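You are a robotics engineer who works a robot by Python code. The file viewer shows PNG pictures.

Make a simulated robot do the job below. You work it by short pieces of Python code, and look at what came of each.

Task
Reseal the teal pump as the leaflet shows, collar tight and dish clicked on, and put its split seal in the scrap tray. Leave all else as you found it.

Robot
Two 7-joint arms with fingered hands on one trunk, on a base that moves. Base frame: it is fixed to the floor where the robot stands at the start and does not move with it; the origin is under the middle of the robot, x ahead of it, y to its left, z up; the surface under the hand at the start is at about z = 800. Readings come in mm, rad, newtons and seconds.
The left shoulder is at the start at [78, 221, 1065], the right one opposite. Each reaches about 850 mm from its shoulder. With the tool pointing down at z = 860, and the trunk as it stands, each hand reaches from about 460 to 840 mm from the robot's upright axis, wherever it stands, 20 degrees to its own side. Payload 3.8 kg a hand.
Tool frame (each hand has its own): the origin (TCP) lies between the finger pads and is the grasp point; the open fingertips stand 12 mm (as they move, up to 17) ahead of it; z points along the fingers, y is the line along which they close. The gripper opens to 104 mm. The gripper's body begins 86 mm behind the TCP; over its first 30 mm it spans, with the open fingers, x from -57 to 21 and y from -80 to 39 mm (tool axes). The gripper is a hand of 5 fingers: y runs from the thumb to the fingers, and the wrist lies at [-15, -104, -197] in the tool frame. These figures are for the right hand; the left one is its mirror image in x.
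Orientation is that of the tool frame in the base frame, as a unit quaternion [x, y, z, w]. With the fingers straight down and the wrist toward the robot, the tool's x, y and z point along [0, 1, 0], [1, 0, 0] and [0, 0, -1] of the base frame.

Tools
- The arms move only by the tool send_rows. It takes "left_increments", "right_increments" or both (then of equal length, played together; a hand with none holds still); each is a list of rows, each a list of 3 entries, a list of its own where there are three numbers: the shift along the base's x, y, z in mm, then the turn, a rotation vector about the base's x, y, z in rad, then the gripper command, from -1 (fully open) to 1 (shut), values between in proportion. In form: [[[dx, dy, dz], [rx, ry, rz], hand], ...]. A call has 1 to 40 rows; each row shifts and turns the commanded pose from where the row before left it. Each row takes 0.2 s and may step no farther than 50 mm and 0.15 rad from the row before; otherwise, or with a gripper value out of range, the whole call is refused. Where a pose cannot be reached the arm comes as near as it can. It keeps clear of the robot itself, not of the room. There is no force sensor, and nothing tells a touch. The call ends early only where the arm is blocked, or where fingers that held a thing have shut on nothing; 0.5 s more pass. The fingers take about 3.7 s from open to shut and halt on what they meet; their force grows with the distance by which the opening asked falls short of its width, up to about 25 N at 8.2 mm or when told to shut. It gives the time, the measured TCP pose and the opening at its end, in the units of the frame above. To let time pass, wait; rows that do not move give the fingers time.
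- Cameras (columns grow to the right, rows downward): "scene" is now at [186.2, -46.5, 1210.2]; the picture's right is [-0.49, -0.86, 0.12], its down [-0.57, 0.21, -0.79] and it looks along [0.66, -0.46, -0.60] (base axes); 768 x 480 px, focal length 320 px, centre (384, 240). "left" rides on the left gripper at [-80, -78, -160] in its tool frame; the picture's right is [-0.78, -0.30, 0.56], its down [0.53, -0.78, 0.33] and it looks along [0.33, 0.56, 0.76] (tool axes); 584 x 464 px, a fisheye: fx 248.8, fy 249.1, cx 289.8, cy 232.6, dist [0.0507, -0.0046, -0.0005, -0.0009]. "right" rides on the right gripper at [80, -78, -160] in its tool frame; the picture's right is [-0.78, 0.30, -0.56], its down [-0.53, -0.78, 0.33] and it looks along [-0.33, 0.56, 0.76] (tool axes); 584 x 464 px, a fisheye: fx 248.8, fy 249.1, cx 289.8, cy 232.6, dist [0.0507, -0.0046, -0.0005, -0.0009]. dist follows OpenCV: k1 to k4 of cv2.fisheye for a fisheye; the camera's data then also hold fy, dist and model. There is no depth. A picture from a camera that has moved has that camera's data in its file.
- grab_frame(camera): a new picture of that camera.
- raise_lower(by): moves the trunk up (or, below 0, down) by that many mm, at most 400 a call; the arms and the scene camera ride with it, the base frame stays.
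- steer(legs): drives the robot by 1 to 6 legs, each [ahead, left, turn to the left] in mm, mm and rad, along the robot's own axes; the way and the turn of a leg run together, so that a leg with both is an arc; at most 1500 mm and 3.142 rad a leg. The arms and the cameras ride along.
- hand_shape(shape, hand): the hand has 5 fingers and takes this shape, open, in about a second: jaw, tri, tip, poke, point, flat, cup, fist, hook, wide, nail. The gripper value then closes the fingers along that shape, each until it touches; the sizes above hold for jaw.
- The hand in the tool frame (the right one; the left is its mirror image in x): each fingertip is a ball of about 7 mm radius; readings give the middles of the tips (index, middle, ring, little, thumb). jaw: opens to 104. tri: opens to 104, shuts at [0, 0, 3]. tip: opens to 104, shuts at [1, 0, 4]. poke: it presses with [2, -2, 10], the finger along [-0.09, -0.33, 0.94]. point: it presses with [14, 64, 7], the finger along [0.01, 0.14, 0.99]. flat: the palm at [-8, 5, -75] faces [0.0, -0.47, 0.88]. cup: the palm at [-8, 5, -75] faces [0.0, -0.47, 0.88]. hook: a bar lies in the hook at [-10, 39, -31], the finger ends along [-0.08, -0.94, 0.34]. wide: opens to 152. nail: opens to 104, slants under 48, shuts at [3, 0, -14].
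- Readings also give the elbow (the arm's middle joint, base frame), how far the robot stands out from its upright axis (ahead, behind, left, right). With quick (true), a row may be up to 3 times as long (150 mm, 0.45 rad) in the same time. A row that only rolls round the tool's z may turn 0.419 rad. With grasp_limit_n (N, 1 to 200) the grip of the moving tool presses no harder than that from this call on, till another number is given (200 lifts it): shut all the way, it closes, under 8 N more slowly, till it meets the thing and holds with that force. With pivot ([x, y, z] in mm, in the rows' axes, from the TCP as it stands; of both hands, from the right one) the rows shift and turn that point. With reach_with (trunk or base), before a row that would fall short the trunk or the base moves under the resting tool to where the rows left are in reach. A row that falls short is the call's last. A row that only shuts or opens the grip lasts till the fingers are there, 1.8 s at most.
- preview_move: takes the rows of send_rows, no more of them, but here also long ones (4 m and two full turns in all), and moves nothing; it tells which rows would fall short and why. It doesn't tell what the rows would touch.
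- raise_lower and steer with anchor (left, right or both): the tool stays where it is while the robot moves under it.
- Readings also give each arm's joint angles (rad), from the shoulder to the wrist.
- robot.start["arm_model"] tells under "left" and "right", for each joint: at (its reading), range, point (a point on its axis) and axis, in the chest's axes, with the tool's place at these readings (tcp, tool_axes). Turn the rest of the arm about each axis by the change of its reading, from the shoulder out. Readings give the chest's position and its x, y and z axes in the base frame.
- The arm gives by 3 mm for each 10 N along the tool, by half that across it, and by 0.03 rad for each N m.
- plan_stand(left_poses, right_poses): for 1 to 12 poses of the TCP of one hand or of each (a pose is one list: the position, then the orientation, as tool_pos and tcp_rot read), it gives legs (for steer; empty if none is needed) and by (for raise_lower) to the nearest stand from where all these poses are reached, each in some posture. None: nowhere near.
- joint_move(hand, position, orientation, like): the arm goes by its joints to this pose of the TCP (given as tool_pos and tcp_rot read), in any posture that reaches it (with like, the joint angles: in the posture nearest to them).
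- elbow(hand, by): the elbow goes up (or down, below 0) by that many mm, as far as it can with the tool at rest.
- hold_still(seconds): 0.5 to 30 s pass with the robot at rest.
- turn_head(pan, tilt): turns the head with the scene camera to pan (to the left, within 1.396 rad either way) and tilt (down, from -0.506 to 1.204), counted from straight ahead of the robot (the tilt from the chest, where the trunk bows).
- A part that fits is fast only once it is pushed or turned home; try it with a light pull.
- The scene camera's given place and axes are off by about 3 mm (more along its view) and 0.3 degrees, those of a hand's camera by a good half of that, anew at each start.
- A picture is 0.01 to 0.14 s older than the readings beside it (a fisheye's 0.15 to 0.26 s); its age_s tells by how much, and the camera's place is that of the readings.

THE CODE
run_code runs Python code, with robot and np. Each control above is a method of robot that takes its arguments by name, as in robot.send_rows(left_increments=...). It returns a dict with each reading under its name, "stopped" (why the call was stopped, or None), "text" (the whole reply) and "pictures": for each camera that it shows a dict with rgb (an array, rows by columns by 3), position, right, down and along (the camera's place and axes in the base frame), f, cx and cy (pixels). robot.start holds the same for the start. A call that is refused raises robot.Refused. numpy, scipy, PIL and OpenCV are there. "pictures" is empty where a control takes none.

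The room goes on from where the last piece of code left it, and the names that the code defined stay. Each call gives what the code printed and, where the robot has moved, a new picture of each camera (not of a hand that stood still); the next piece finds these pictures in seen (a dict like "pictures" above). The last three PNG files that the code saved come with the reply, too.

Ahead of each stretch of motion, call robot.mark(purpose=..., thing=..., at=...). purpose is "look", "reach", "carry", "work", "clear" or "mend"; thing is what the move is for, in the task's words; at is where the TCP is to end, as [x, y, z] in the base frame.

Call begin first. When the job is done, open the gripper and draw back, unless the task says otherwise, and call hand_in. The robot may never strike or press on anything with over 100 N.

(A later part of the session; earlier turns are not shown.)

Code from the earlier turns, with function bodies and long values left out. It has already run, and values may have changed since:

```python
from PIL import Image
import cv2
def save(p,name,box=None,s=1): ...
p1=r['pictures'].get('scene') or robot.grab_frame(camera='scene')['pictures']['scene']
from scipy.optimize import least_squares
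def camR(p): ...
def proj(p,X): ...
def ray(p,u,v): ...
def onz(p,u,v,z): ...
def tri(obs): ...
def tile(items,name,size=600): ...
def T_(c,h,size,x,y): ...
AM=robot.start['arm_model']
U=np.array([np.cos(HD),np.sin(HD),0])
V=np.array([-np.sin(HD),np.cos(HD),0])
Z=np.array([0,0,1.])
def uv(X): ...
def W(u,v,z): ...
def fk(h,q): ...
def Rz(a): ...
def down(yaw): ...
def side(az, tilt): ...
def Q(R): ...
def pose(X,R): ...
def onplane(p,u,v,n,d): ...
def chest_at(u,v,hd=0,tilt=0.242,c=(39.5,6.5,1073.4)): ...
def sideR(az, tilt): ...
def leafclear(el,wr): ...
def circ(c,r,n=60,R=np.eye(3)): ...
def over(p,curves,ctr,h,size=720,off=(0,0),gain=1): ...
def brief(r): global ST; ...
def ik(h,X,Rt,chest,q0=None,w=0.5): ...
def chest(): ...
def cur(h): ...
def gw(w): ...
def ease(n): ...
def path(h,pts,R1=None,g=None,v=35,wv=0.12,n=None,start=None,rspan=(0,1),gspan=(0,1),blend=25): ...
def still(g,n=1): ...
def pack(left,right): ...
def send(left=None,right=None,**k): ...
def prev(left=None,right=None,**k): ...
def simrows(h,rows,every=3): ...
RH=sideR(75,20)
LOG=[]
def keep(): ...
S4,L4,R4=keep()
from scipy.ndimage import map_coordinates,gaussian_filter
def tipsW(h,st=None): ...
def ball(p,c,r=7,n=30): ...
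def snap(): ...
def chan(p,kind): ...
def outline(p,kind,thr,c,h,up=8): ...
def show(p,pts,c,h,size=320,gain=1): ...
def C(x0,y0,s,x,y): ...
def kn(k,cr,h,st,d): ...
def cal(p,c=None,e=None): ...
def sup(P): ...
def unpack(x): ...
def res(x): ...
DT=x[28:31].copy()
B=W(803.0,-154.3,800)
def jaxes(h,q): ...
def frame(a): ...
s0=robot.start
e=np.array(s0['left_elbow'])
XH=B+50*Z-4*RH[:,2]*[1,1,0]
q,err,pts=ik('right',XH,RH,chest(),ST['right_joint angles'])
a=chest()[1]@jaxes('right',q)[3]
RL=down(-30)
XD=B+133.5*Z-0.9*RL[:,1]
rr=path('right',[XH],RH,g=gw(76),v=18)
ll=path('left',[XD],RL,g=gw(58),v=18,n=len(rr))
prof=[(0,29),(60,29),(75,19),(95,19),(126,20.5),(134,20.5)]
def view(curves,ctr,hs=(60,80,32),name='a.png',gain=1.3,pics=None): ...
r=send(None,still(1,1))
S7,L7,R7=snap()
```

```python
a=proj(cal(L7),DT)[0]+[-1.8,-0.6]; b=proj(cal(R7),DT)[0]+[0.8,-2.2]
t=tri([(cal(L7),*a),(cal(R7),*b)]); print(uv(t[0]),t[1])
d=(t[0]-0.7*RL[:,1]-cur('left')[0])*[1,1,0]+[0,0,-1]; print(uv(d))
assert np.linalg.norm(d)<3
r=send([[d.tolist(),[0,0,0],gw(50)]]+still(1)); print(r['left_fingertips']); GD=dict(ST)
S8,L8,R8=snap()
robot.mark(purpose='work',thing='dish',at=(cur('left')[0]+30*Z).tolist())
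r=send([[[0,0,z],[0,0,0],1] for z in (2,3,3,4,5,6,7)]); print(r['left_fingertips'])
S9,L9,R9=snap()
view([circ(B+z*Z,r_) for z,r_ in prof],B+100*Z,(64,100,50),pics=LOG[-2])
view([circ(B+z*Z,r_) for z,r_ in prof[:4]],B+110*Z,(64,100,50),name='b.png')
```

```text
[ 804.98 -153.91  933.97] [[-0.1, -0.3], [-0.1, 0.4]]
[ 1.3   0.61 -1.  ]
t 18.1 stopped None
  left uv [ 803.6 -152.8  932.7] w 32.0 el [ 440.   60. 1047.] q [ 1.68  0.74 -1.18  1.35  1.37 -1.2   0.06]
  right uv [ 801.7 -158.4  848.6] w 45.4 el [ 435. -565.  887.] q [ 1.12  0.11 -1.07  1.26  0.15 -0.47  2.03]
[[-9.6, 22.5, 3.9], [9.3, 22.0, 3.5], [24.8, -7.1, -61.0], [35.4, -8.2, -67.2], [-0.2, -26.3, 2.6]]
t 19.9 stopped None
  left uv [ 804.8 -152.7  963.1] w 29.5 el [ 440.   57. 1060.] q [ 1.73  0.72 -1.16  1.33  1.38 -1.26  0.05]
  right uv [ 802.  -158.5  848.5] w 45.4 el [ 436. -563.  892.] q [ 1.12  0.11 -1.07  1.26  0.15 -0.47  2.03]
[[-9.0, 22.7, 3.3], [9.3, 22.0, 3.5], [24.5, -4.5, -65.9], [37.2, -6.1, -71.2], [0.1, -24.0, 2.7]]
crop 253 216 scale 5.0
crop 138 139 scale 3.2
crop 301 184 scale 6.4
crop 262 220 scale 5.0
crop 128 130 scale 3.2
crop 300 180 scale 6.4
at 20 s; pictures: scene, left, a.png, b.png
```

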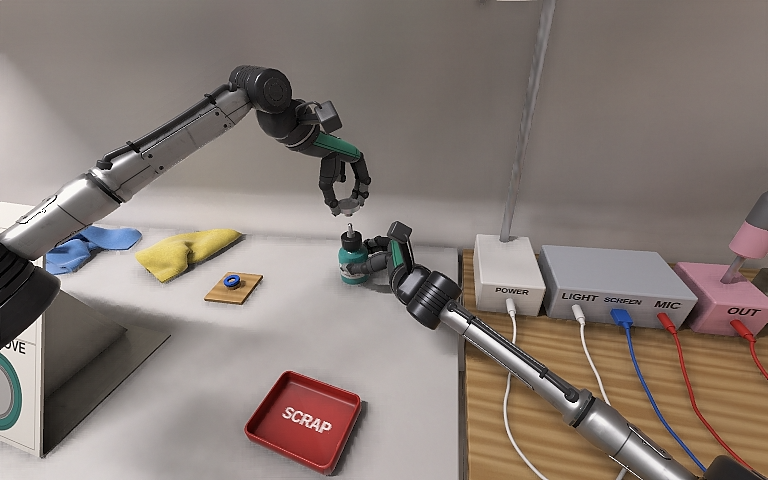

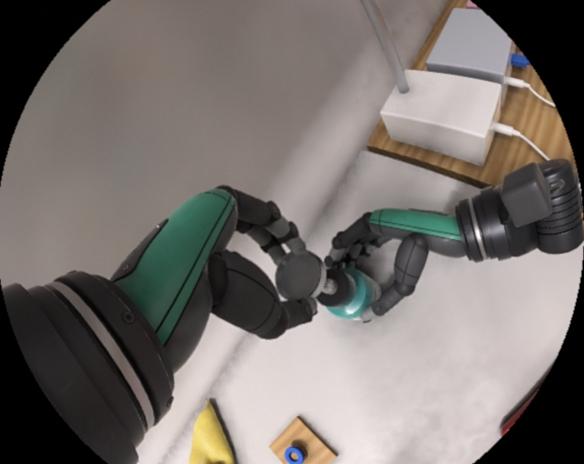

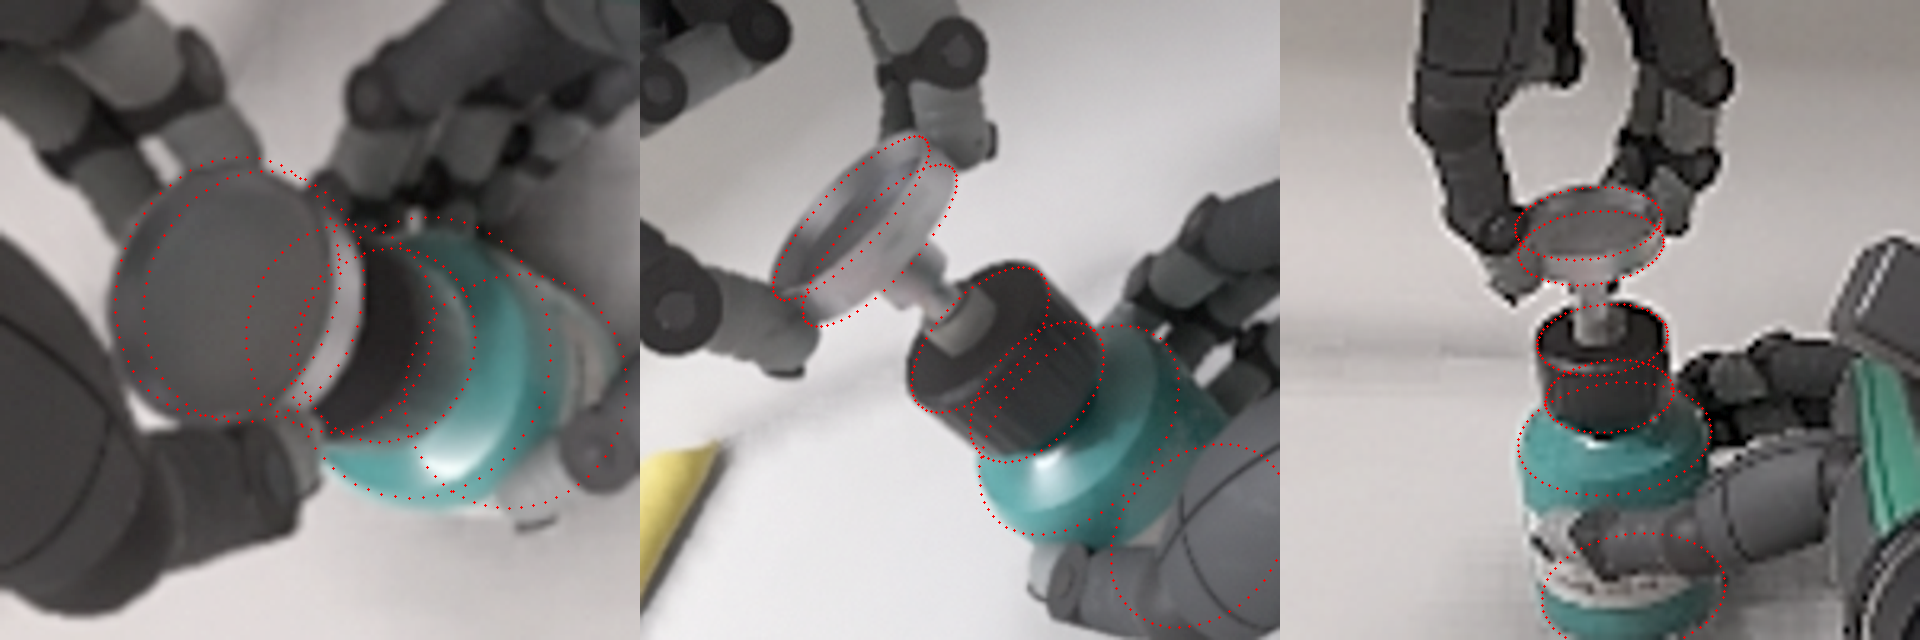

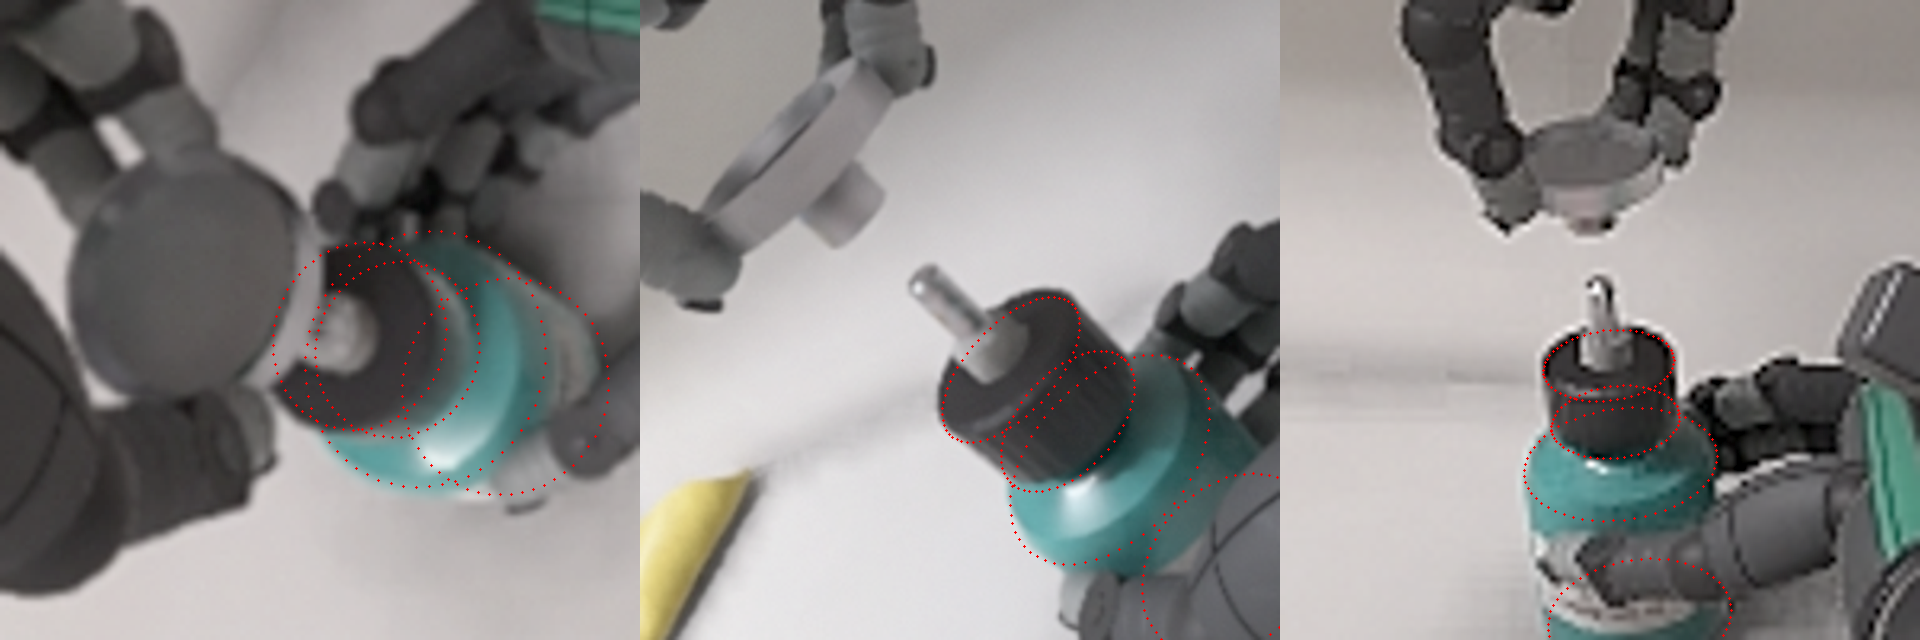

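```python
from scipy.spatial import ConvexHull
def tiltR(t): return cv2.Rodrigues(np.cross(Z,t[0]*U+t[1]*V))[0]   # axis leans toward +u by t0, +v by t1
def hulls(p,X,R,cyls):
    out=[]
    for c in cyls:
        P=proj(p,np.vstack([circ(X+z*R[:,2],r_,49,R) for z,r_ in ((c[0],c[2]),(c[1],c[-1]))])); out.append(ConvexHull(P))
    return out
def sdist(h,M): return (M@h.equations[:,:2].T+h.equations[:,2]).max(1)
def edges(p,X,R,cyls,rng,thr=7,use=None,excl=None):
    im=gaussian_filter(p['rgb'].astype(float),(.5,.5,0)); H=hulls(p,X,R,cyls); out=[]
    ts=np.arange(-rng-.5,rng+.51,.25)
    for i,h in enumerate(H):
        if use is not None and i not in use: out.append(np.zeros((0,2))); continue
        P=h.points[np.r_[h.vertices,h.vertices[0]]]; L=np.r_[0,np.cumsum(np.linalg.norm(np.diff(P,axis=0),axis=1))]
        s=np.arange(0,L[-1],1.2); M=np.c_[np.interp(s,L,P[:,0]),np.interp(s,L,P[:,1])]
        N=h.equations[(M@h.equations[:,:2].T+h.equations[:,2]).argmax(1),:2]
        ok=np.ones(len(M),bool)
        for j,g in enumerate(H):
            if j!=i: ok&=sdist(g,M)>1
        for c,rad in (excl or []): ok&=np.linalg.norm(M-c,axis=1)>rad
        M,N=M[ok],N[ok]
        if not len(M): out.append(np.zeros((0,2))); continue
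        Sx=M[:,None,:]+ts[None,:,None]*N[:,None,:]-.5
        vals=np.stack([map_coordinates(im[...,k],[Sx[...,1],Sx[...,0]],order=3) for k in range(3)],-1)
        g=np.linalg.norm(vals[:,4:]-vals[:,:-4],axis=2)/np.sqrt(3); j=g.argmax(1); good=(g.max(1)>thr)&(j>0)&(j<g.shape[1]-1)
        out.append((M+N*ts[2:-2][j][:,None])[good])
    return out
def fit(pics,X,model,par=(),psd=1.,t=(0,0),tsd=.1,xsd=5,rngs=(4,2.5,1.5),name='a.png',h=None,use=None,excl=None,thr=7,gain=1.3,quiet=False):
    pics=[cal(p) for p in pics]; mf=model if callable(model) else (lambda: model); n=len(par)
    x0=np.r_[uv(X),t,par,np.zeros(len(pics))]; sd=np.r_[np.ones(3)*xsd,np.ones(2)*tsd,np.ones(n)*psd,np.ones(len(pics))*.15]; x=x0.copy()
    for rng in rngs:
        E=[edges(p,W(*x[:3]),tiltR(x[3:5]),mf(*x[5:5+n]),rng,thr,use[k] if isinstance(use,dict) else use,(excl or {}).get(k)) for k,p in enumerate(pics)]
        def f(x):
            o=[]
            for k,(p,e) in enumerate(zip(pics,E)):
                for hh,m in zip(hulls(p,W(*x[:3]),tiltR(x[3:5]),mf(*x[5:5+n])),e):
                    if len(m): d=(sdist(hh,m)-x[5+n+k])/(.25*rng); o.append(.7*np.sign(d)*np.sqrt(np.log1p(d*d)))
            return np.concatenate(o+[(x-x0)/sd])
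        s=least_squares(f,x,x_scale=np.minimum(sd,1),max_nfev=25); x=s.x
    e=np.sqrt(np.diag(np.linalg.inv(s.jac.T@s.jac)))
    if not quiet: print('fit uv',x[:3],'+-',e[:3],'tilt deg',np.degrees(x[3:5]),'+-',np.degrees(e[3:5]),'par',x[5:])
    ims=[]
    for p,e_ in zip(pics,E):
        H=hulls(p,W(*x[:3]),tiltR(x[3:5]),mf(*x[5:5+n])); P=np.vstack([a.points for a in H]); c=(P.max(0)+P.min(0))/2
        ims.append(show(p,[P,np.vstack(e_)],c,h or int((P.max(0)-P.min(0)).max()*.65+4),640,gain))
    if name: Image.fromarray(np.hstack(ims)).save(name)
    return W(*x[:3]),tiltR(x[3:5]),x[5:5+n]
dishM=lambda r1,h1,r2,h2:[(-h1,0,r1),(-h2,-h1,r2)]
Xd0,Rd0,pd=fit([L7,R7,S7],W(805,-154,934),dishM,(20.5,8,7,17),name=None)
Xd,Rd,pd=fit([L9,R9,S9],W(805,-153,964),dishM,(20.5,8,7,17))
topM=lambda r1,z0,r2,z2,r3,z3:[(z0,0,r1),(0,z2,r2),(z2,z3,r3)]
Xc,Rc,pc_=fit([L9,R9,S9],W(804,-154,895),topM,(19,-20,6.7,8,3.5,26),name='b.png')
```

```text
fit uv [ 804.76 -154.41  935.05] +- [0.1  0.1  0.19] tilt deg [ 0.15 -0.83] +- [0.46 0.46] par [20.89  8.05  7.51 17.66  0.05  0.02 -0.08]
fit uv [ 805.92 -154.38  962.31] +- [0.16 0.12 0.17] tilt deg [ 0.15 -1.06] +- [0.47 0.45] par [19.87  7.45  8.53 17.82 -0.09  0.03  0.26]
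fit uv [ 804.93 -153.61  896.04] +- [0.18 0.16 0.19] tilt deg [-1.61 -1.77] +- [0.6  0.55] par [ 19.46 -20.49   7.1    8.6    3.85  26.66   0.22  -0.02  -0.16]
at 20 s; pictures: a.png, b.png
```

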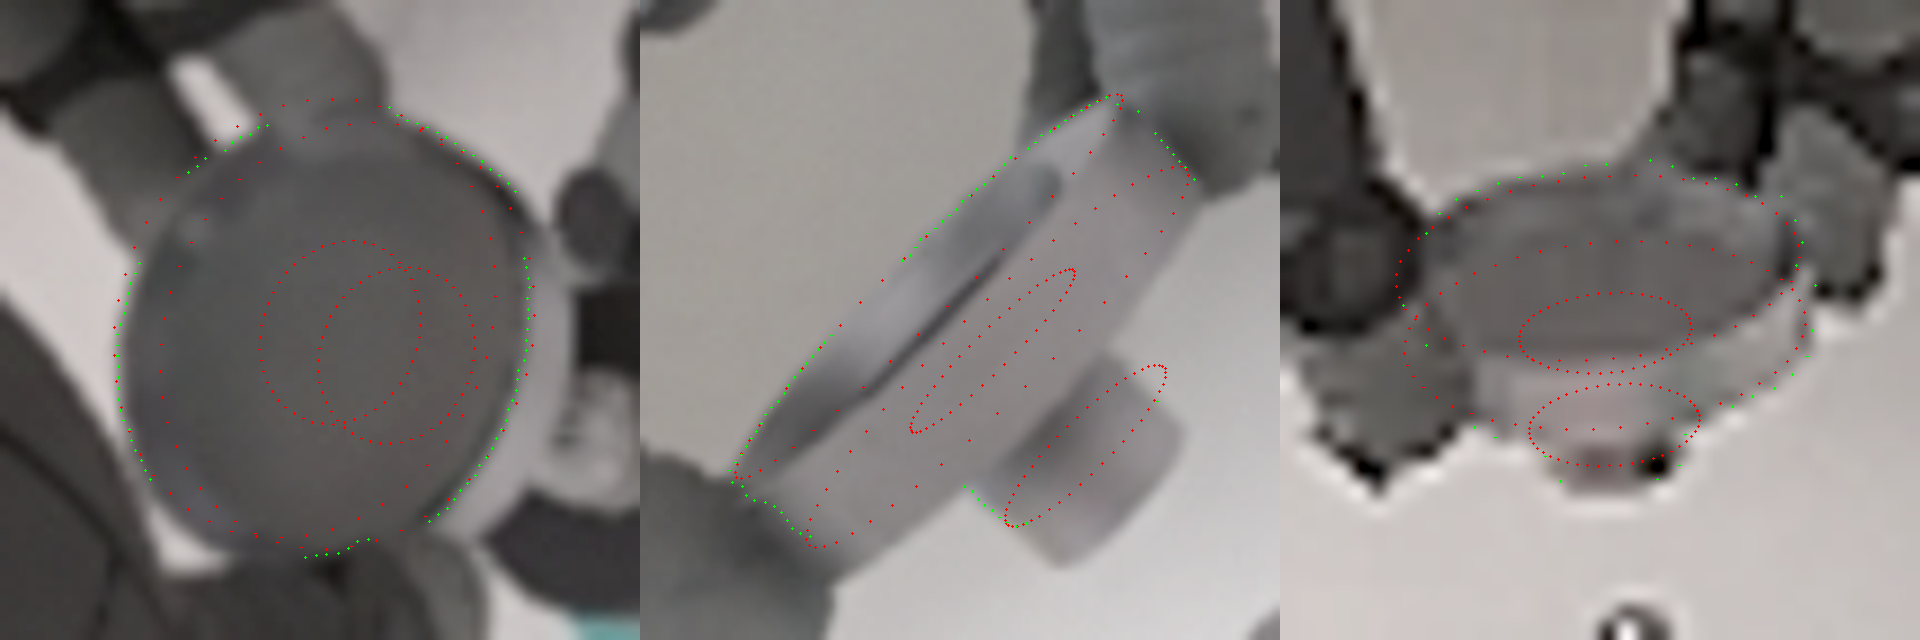

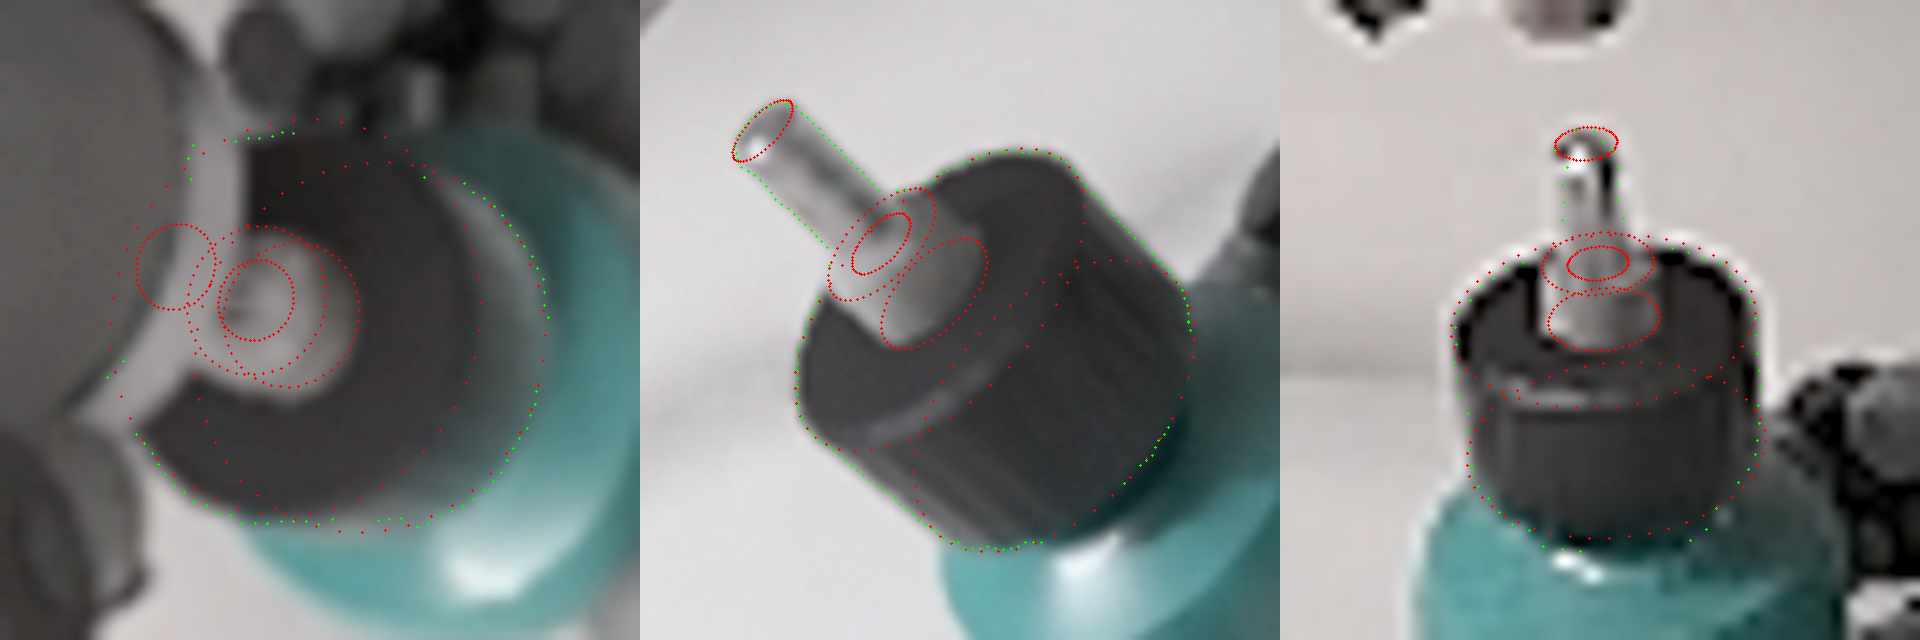

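```python
def upright(p,X,half=35,size=700,gain=1.2,curves=(),grid=True,stretch=None):
    p=cal(p); d=X-p['position']; D=np.linalg.norm(d); d=d/D; a=np.cross(d,Z);a/=np.linalg.norm(a); b=np.cross(d,a)
    g=(np.arange(size)+.5-size/2)*2*half/size; gx,gy=np.meshgrid(g,g)
    P=proj(p,X+gx.reshape(-1,1)*a+gy.reshape(-1,1)*b).reshape(size,size,2).astype(np.float32)-.5
    im=cv2.remap(p['rgb'],P[...,0],P[...,1],cv2.INTER_CUBIC)
    if stretch: im=np.clip((im.astype(float)-stretch[0])*255/(stretch[1]-stretch[0]),0,255)
    im=(255*(im/255.)**(1/gain)).astype(np.uint8)
    vc=dict(position=p['position'],right=a,down=b,along=d,f=D*size/2/half,cx=size/2,cy=size/2)
    for cv in curves:
        for x,y in proj(vc,cv): cv2.circle(im,(int(x),int(y)),1,(255,0,0),-1)
    return im,vc
def ups(items,name='a.png',**k):
    o=[upright(p,X,**k) for p,X in items]; Image.fromarray(np.hstack([a for a,_ in o])).save(name); return [v for _,v in o]
def wire(X,R,cyls,n=50): return [circ(X+z*R[:,2],r_,n,R) for c in cyls for z,r_ in ((c[0],c[2]),(c[1],c[-1]))]
Xd,Rd,pd=fit([L9,R9,S9],W(804.5,-154.4,962.3),dishM,(20.8,9,7.5,21),thr=3.5,psd=2,rngs=(3,2,1.5))
vc=ups([(R7,W(805,-154,925)),(R9,W(805,-154,953))],'b.png',half=30,size=800,stretch=(50,200))
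```

```text
fit uv [ 803.76 -154.44  962.11] +- [0.09 0.09 0.16] tilt deg [-0.91 -1.05] +- [0.42 0.37] par [21.09  8.5   7.37 21.95  0.02 -0.01 -0.04]
at 20 s; pictures: a.png, b.png
```

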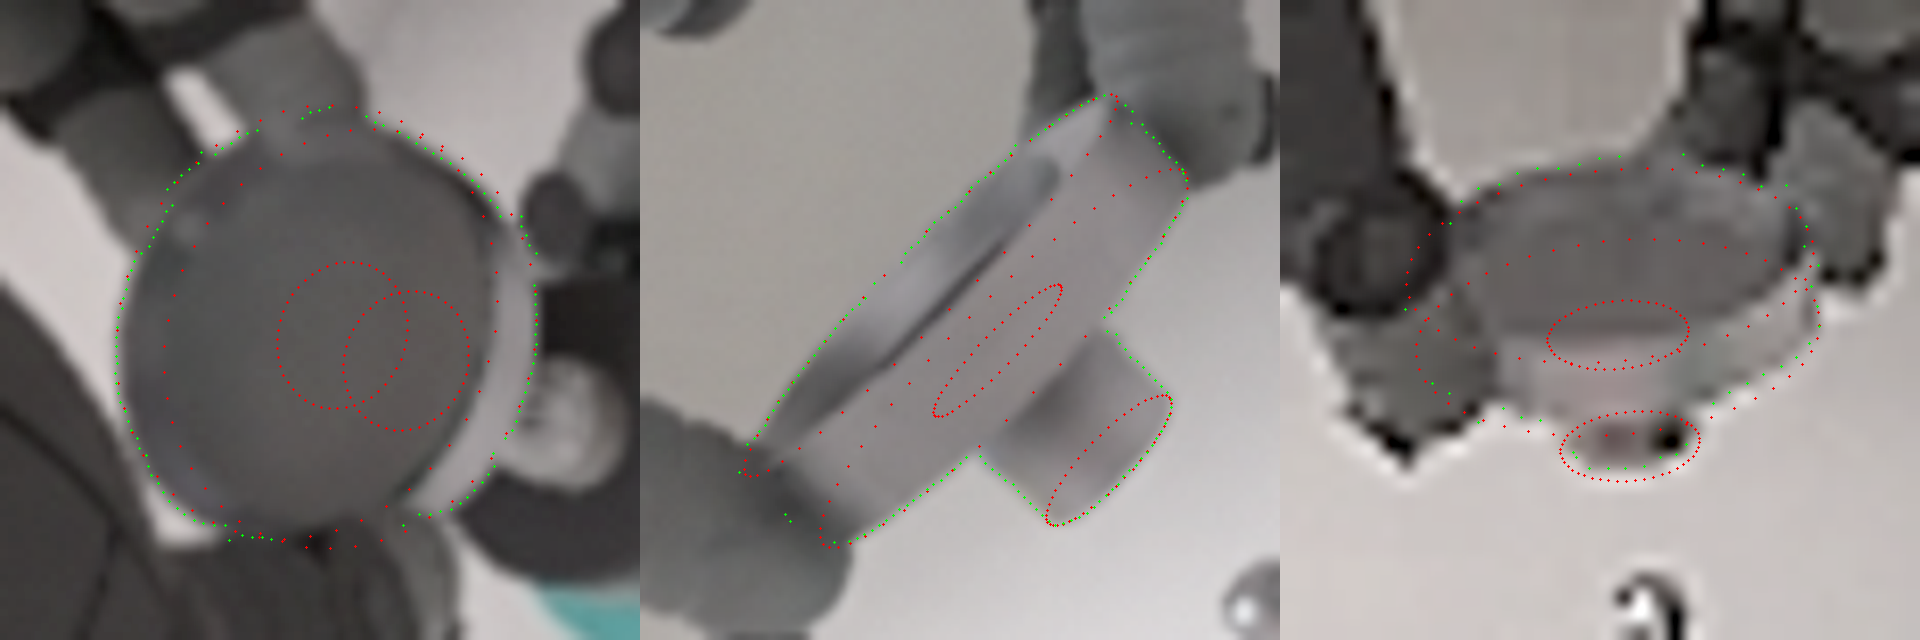

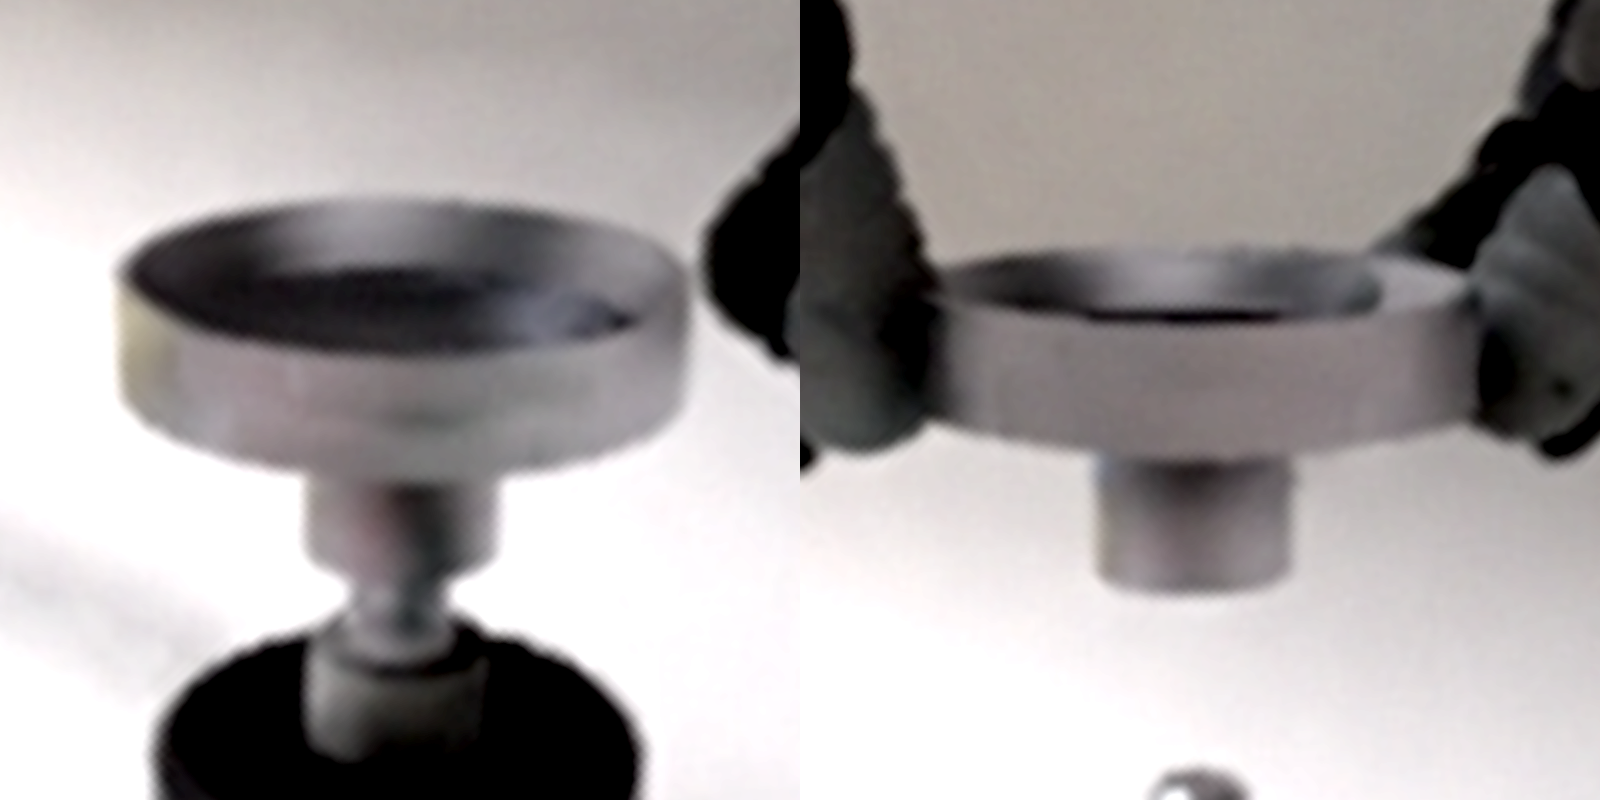

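```python
DISH=[(-9,0,21),(-22,-9,7.4)]
Xb,Rb,pb=fit([L4,R4,S4],B,lambda r,h:[(1,h,r),(0,1,r-1,r),(h,h+10,r,17),(75,96,19.4)],(28.5,60),tsd=.001,use=[0],name='a.png')
PD=W(700,-70,0)
ll=path('left',[W(740,-100,950),PD+870*Z,PD+828*Z],blend=50,v=30)
simrows('left',ll,2); prev(ll)
```

```text
fit uv [ 805.02 -153.24  799.98] +- [0.48 0.39 4.99] tilt deg [-0.  0.] +- [0.06 0.06] par [28.45 60.   -0.   -0.02  0.03]
left 0 [ 800. -149.  962.] 0.0 [ 1.72  0.74 -1.15  1.34  1.39 -1.26  0.05] el [ 440.   59. 1057.] wr [ 718.  -84. 1160.] (135, 123)
left 2 [ 766. -121.  955.] 0.0 [ 1.68  0.9  -1.13  1.52  1.42 -1.26  0.07] el [ 409.   95. 1050.] wr [ 683.  -56. 1152.] (144, 112)
left 4 [729. -92. 926.] 0.0 [ 1.59  1.08 -1.13  1.7   1.45 -1.19  0.08] el [ 367.  128. 1042.] wr [ 646.  -27. 1123.] (171, 103)
left 6 [706. -74. 878.] 0.0 [ 1.49  1.2  -1.16  1.8   1.44 -1.06  0.07] el [ 336.  145. 1034.] wr [ 623.  -10. 1075.] (195, 94)
left 8 [700. -70. 834.] 0.0 [ 1.41  1.22 -1.2   1.82  1.4  -0.95  0.07] el [ 326.  149. 1026.] wr [ 617.   -5. 1031.] (200, 88)
left 9 [700. -70. 828.] 0.0 [ 1.4   1.22 -1.2   1.82  1.39 -0.94  0.07] el [ 326.  149. 1025.] wr [ 617.   -5. 1025.] (199, 87)
every row is in reach
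left fingertips at the last pose, as now bent (base frame): [[641.0, -331.0, 823.0], [654.0, -319.0, 823.0], [650.0, -289.0, 893.0], [658.0, -279.0, 898.0], [617.0, -289.0, 824.0]]
at 20 s; pictures: scene, a.png
```

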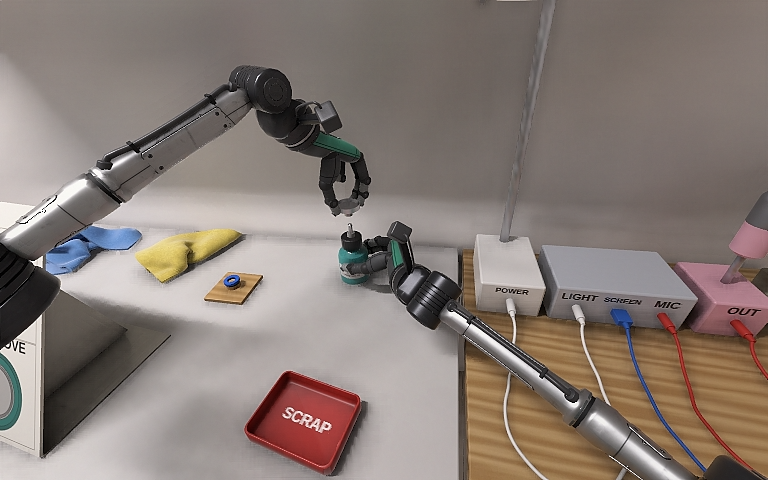

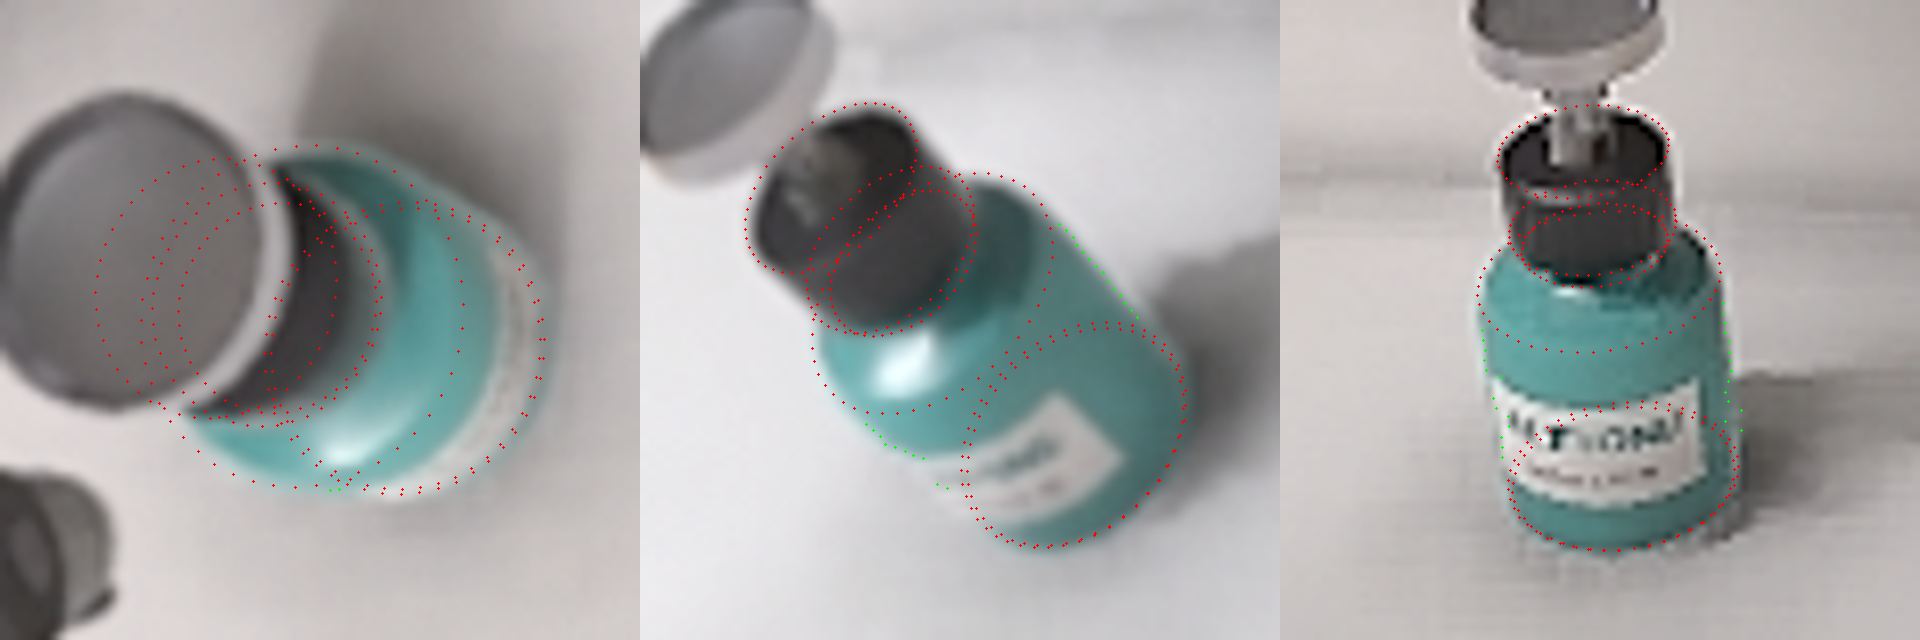

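```python
robot.mark(purpose='carry',thing='dish',at=(PD+822.8*Z).tolist())
ll=path('left',[W(740,-100,950),PD+870*Z,PD+825*Z],down(-20),blend=50,v=30,rspan=(0,.8))+[[[0,0,-2.2],[0,0,0],1]]
r=send(ll); print(r['left_fingertips'])
Sa,La,Ra=snap()
Xd,Rd,_=fit([La,Ra,Sa],PD+822*Z,DISH,thr=3.5,name=None)
vc=ups([(La,Xd-8*Z),(Ra,Xd-8*Z)],half=40,size=700,curves=wire(Xd,Rd,DISH,30))
```

```text
t 22.3 stopped None
  left uv [701.  -72.7 823.2] w 29.4 el [ 325.  146. 1025.] q [ 1.39  1.23 -1.21  1.88  1.23 -0.95  0.35]
  right uv [ 801.9 -158.3  848.9] w 45.5 el [ 437. -564.  892.] q [ 1.12  0.11 -1.07  1.26  0.15 -0.47  2.03]
[[-9.0, 22.7, 3.3], [9.3, 22.0, 3.5], [24.5, -4.5, -65.9], [37.2, -6.1, -71.2], [0.1, -24.0, 2.7]]
fit uv [699.31 -73.02 822.87] +- [0.1  0.11 0.14] tilt deg [-1.95  0.69] +- [0.55 0.53] par [-0.08  0.02 -0.02]
at 22 s; pictures: scene, left, a.png
```

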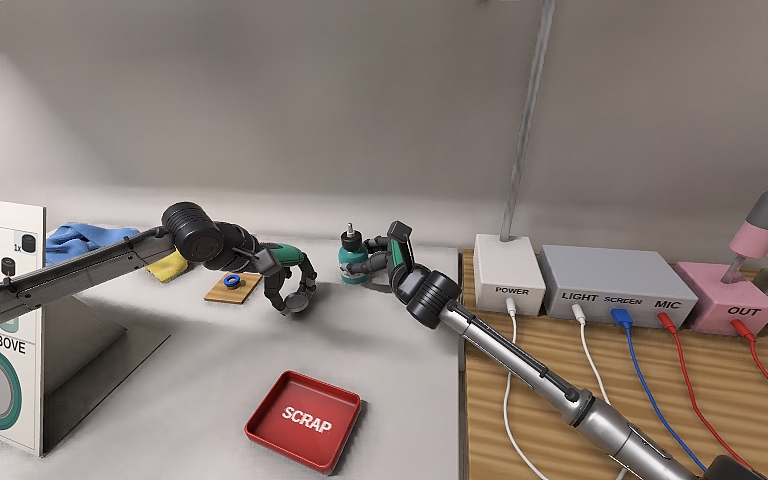

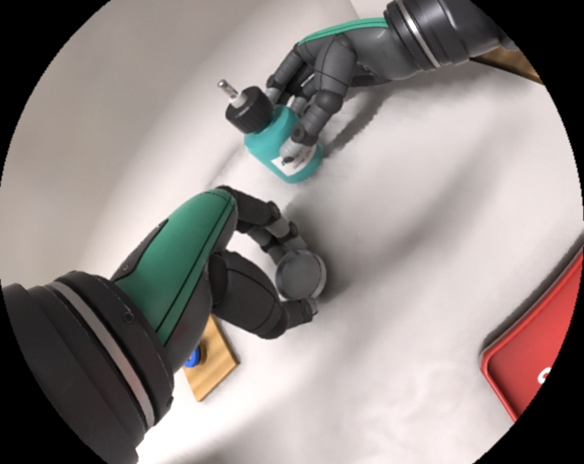

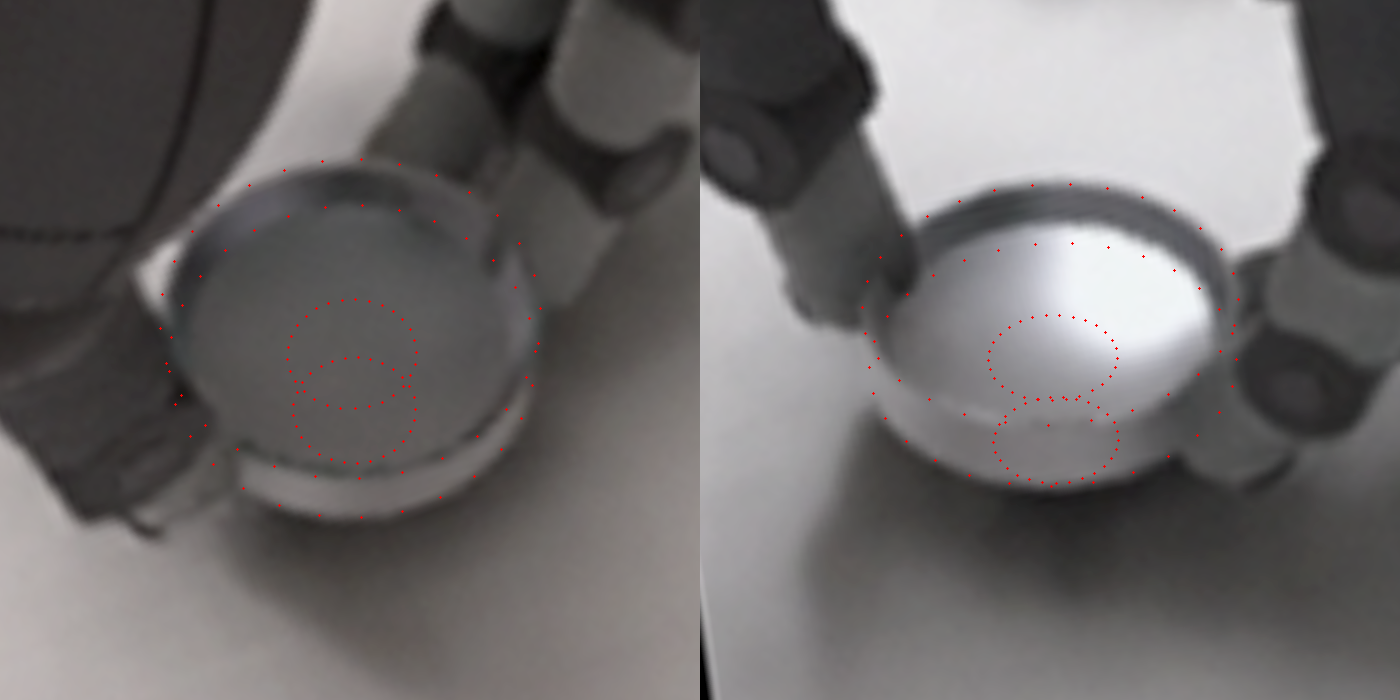

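```python
TOP=[(-20.5,0,19.4),(0,8.6,7.1),(8.6,26.7,3.85)]
Xc,Rc,_=fit([La,Ra,Sa],W(804.5,-154,896),TOP,name='b.png')
robot.mark(purpose='clear',thing='dish',at=(cur('left')[0]).tolist())
r=send([[[0,0,-.8],[0,0,0],1]]+still(gw(56))); PDpose=cur('left'); print(r['left_fingertips'])
Sb,Lb,Rb=snap()
Xd,Rd,_=fit([Lb,Rb,Sb],Xd,DISH,thr=3.5)
XC=np.r_[Xc[:2],889.5]
ll=path('left',[PDpose[0]+70*Z,W(745,-105,955),XC+62*Z,XC],down(-80),g=gw(56),blend=35,v=30,rspan=(0.15,.8))
ll2=[[[0,0,0],[0,0,np.radians(155)/10],1]]*10
simrows('left',ll+ll2,2); prev(ll+ll2)
```

```text
fit uv [ 804.93 -153.7   895.96] +- [0.08 0.06 0.09] tilt deg [-1.33 -1.73] +- [0.27 0.21] par [-0.31  0.02 -0.14]
t 24.1 stopped None
  left uv [701.3 -72.6 822.7] w 56.7 el [ 325.  146. 1025.] q [ 1.39  1.23 -1.21  1.87  1.23 -0.95  0.35]
  right uv [ 801.7 -158.3  848.9] w 44.9 el [ 437. -564.  892.] q [ 1.12  0.11 -1.07  1.26  0.15 -0.47  2.03]
[[-8.2, 35.0, 4.1], [9.1, 35.2, 4.4], [24.8, -7.5, -56.0], [36.1, -7.5, -63.0], [-0.2, -37.1, 2.9]]
fit uv [700.29 -72.11 820.07] +- [0.1  0.1  0.12] tilt deg [-0.75  0.1 ] +- [0.53 0.51] par [-0.08 -0.26 -0.07]
left 0 [701. -73. 827.] 0.0 [ 1.4   1.22 -1.21  1.87  1.23 -0.97  0.34] el [ 327.  148. 1023.] wr [ 609.  -22. 1024.] (198, 98)
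left 2 [701. -73. 859.] 0.0 [ 1.45  1.22 -1.17  1.88  1.28 -1.04  0.33] el [ 328.  149. 1031.] wr [ 609.  -22. 1056.] (200, 103)
left 4 [708. -78. 898.] 0.0 [ 1.51  1.17 -1.12  1.78  1.48 -1.11  0.02] el [ 342.  142. 1036.] wr [ 628.   -9. 1095.] (191, 95)
left 6 [727. -92. 930.] 0.0 [ 1.57  1.04 -1.08  1.59  1.63 -1.24 -0.29] el [ 375.  122. 1038.] wr [ 665.   -6. 1127.] (163, 89)
left 8 [ 754. -112.  951.] 0.0 [ 1.65  0.85 -1.06  1.33  1.72 -1.37 -0.58] el [ 417.   85. 1044.] wr [ 713.  -15. 1148.] (137, 93)
left 10 [ 785. -137.  952.] 0.0 [ 1.72  0.62 -1.07  0.97  1.77 -1.5  -0.91] el [ 459.   30. 1055.] wr [ 768.  -33. 1149.] (139, 119)
left 12 [ 805. -154.  926.] 0.0 [ 1.74  0.45 -1.09  0.69  1.77 -1.55 -1.14] el [ 480.  -15. 1059.] wr [ 801.  -48. 1123.] (165, 151)
left 14 [ 805. -154.  894.] 0.0 [ 1.68  0.46 -1.09  0.72  1.77 -1.5  -1.16] el [ 478.  -11. 1043.] wr [ 802.  -48. 1091.] (159, 147)
left 16 [ 805. -154.  890.] 0.0 [ 1.62  0.6  -1.1   1.    1.69 -1.32 -0.8 ] el [ 459.   26. 1029.] wr [ 774.  -53. 1087.] (135, 124)
left 18 [ 805. -154.  890.] 0.0 [ 1.59  0.74 -1.16  1.34  1.37 -1.13 -0.04] el [ 436.   60. 1025.] wr [ 726.  -84. 1087.] (125, 114)
left 20 [ 805. -154.  890.] 0.0 [ 1.61  0.73 -1.22  1.48  0.99 -1.26  0.7 ] el [ 439.   57. 1028.] wr [ 701. -134. 1087.] (126, 124)
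left 22 [ 805. -154.  890.] 0.0 [ 1.65  0.6  -1.27  1.43  0.78 -1.56  1.25] el [ 461.   23. 1031.] wr [ 706. -190. 1087.] (137, 137)
left 24 [ 805. -154.  890.] 0.0 [ 1.68  0.39 -1.28  1.18  0.71 -1.85  1.65] el [ 485.  -33. 1036.] wr [ 739. -236. 1087.] (175, 175)
left 25 [ 805. -154.  890.] 0.0 [ 1.7   0.27 -1.27  0.98  0.7  -1.95  1.82] el [ 493.  -68. 1041.] wr [ 763. -251. 1087.] (206, 206)
every row is in reach
left fingertips at the last pose, as now bent (base frame): [[729.0, -396.0, 884.0], [715.0, -386.0, 884.0], [678.0, -411.0, 944.0], [668.0, -405.0, 951.0], [681.0, -450.0, 885.0]]
at 24 s; pictures: scene, left, b.png, a.png
```

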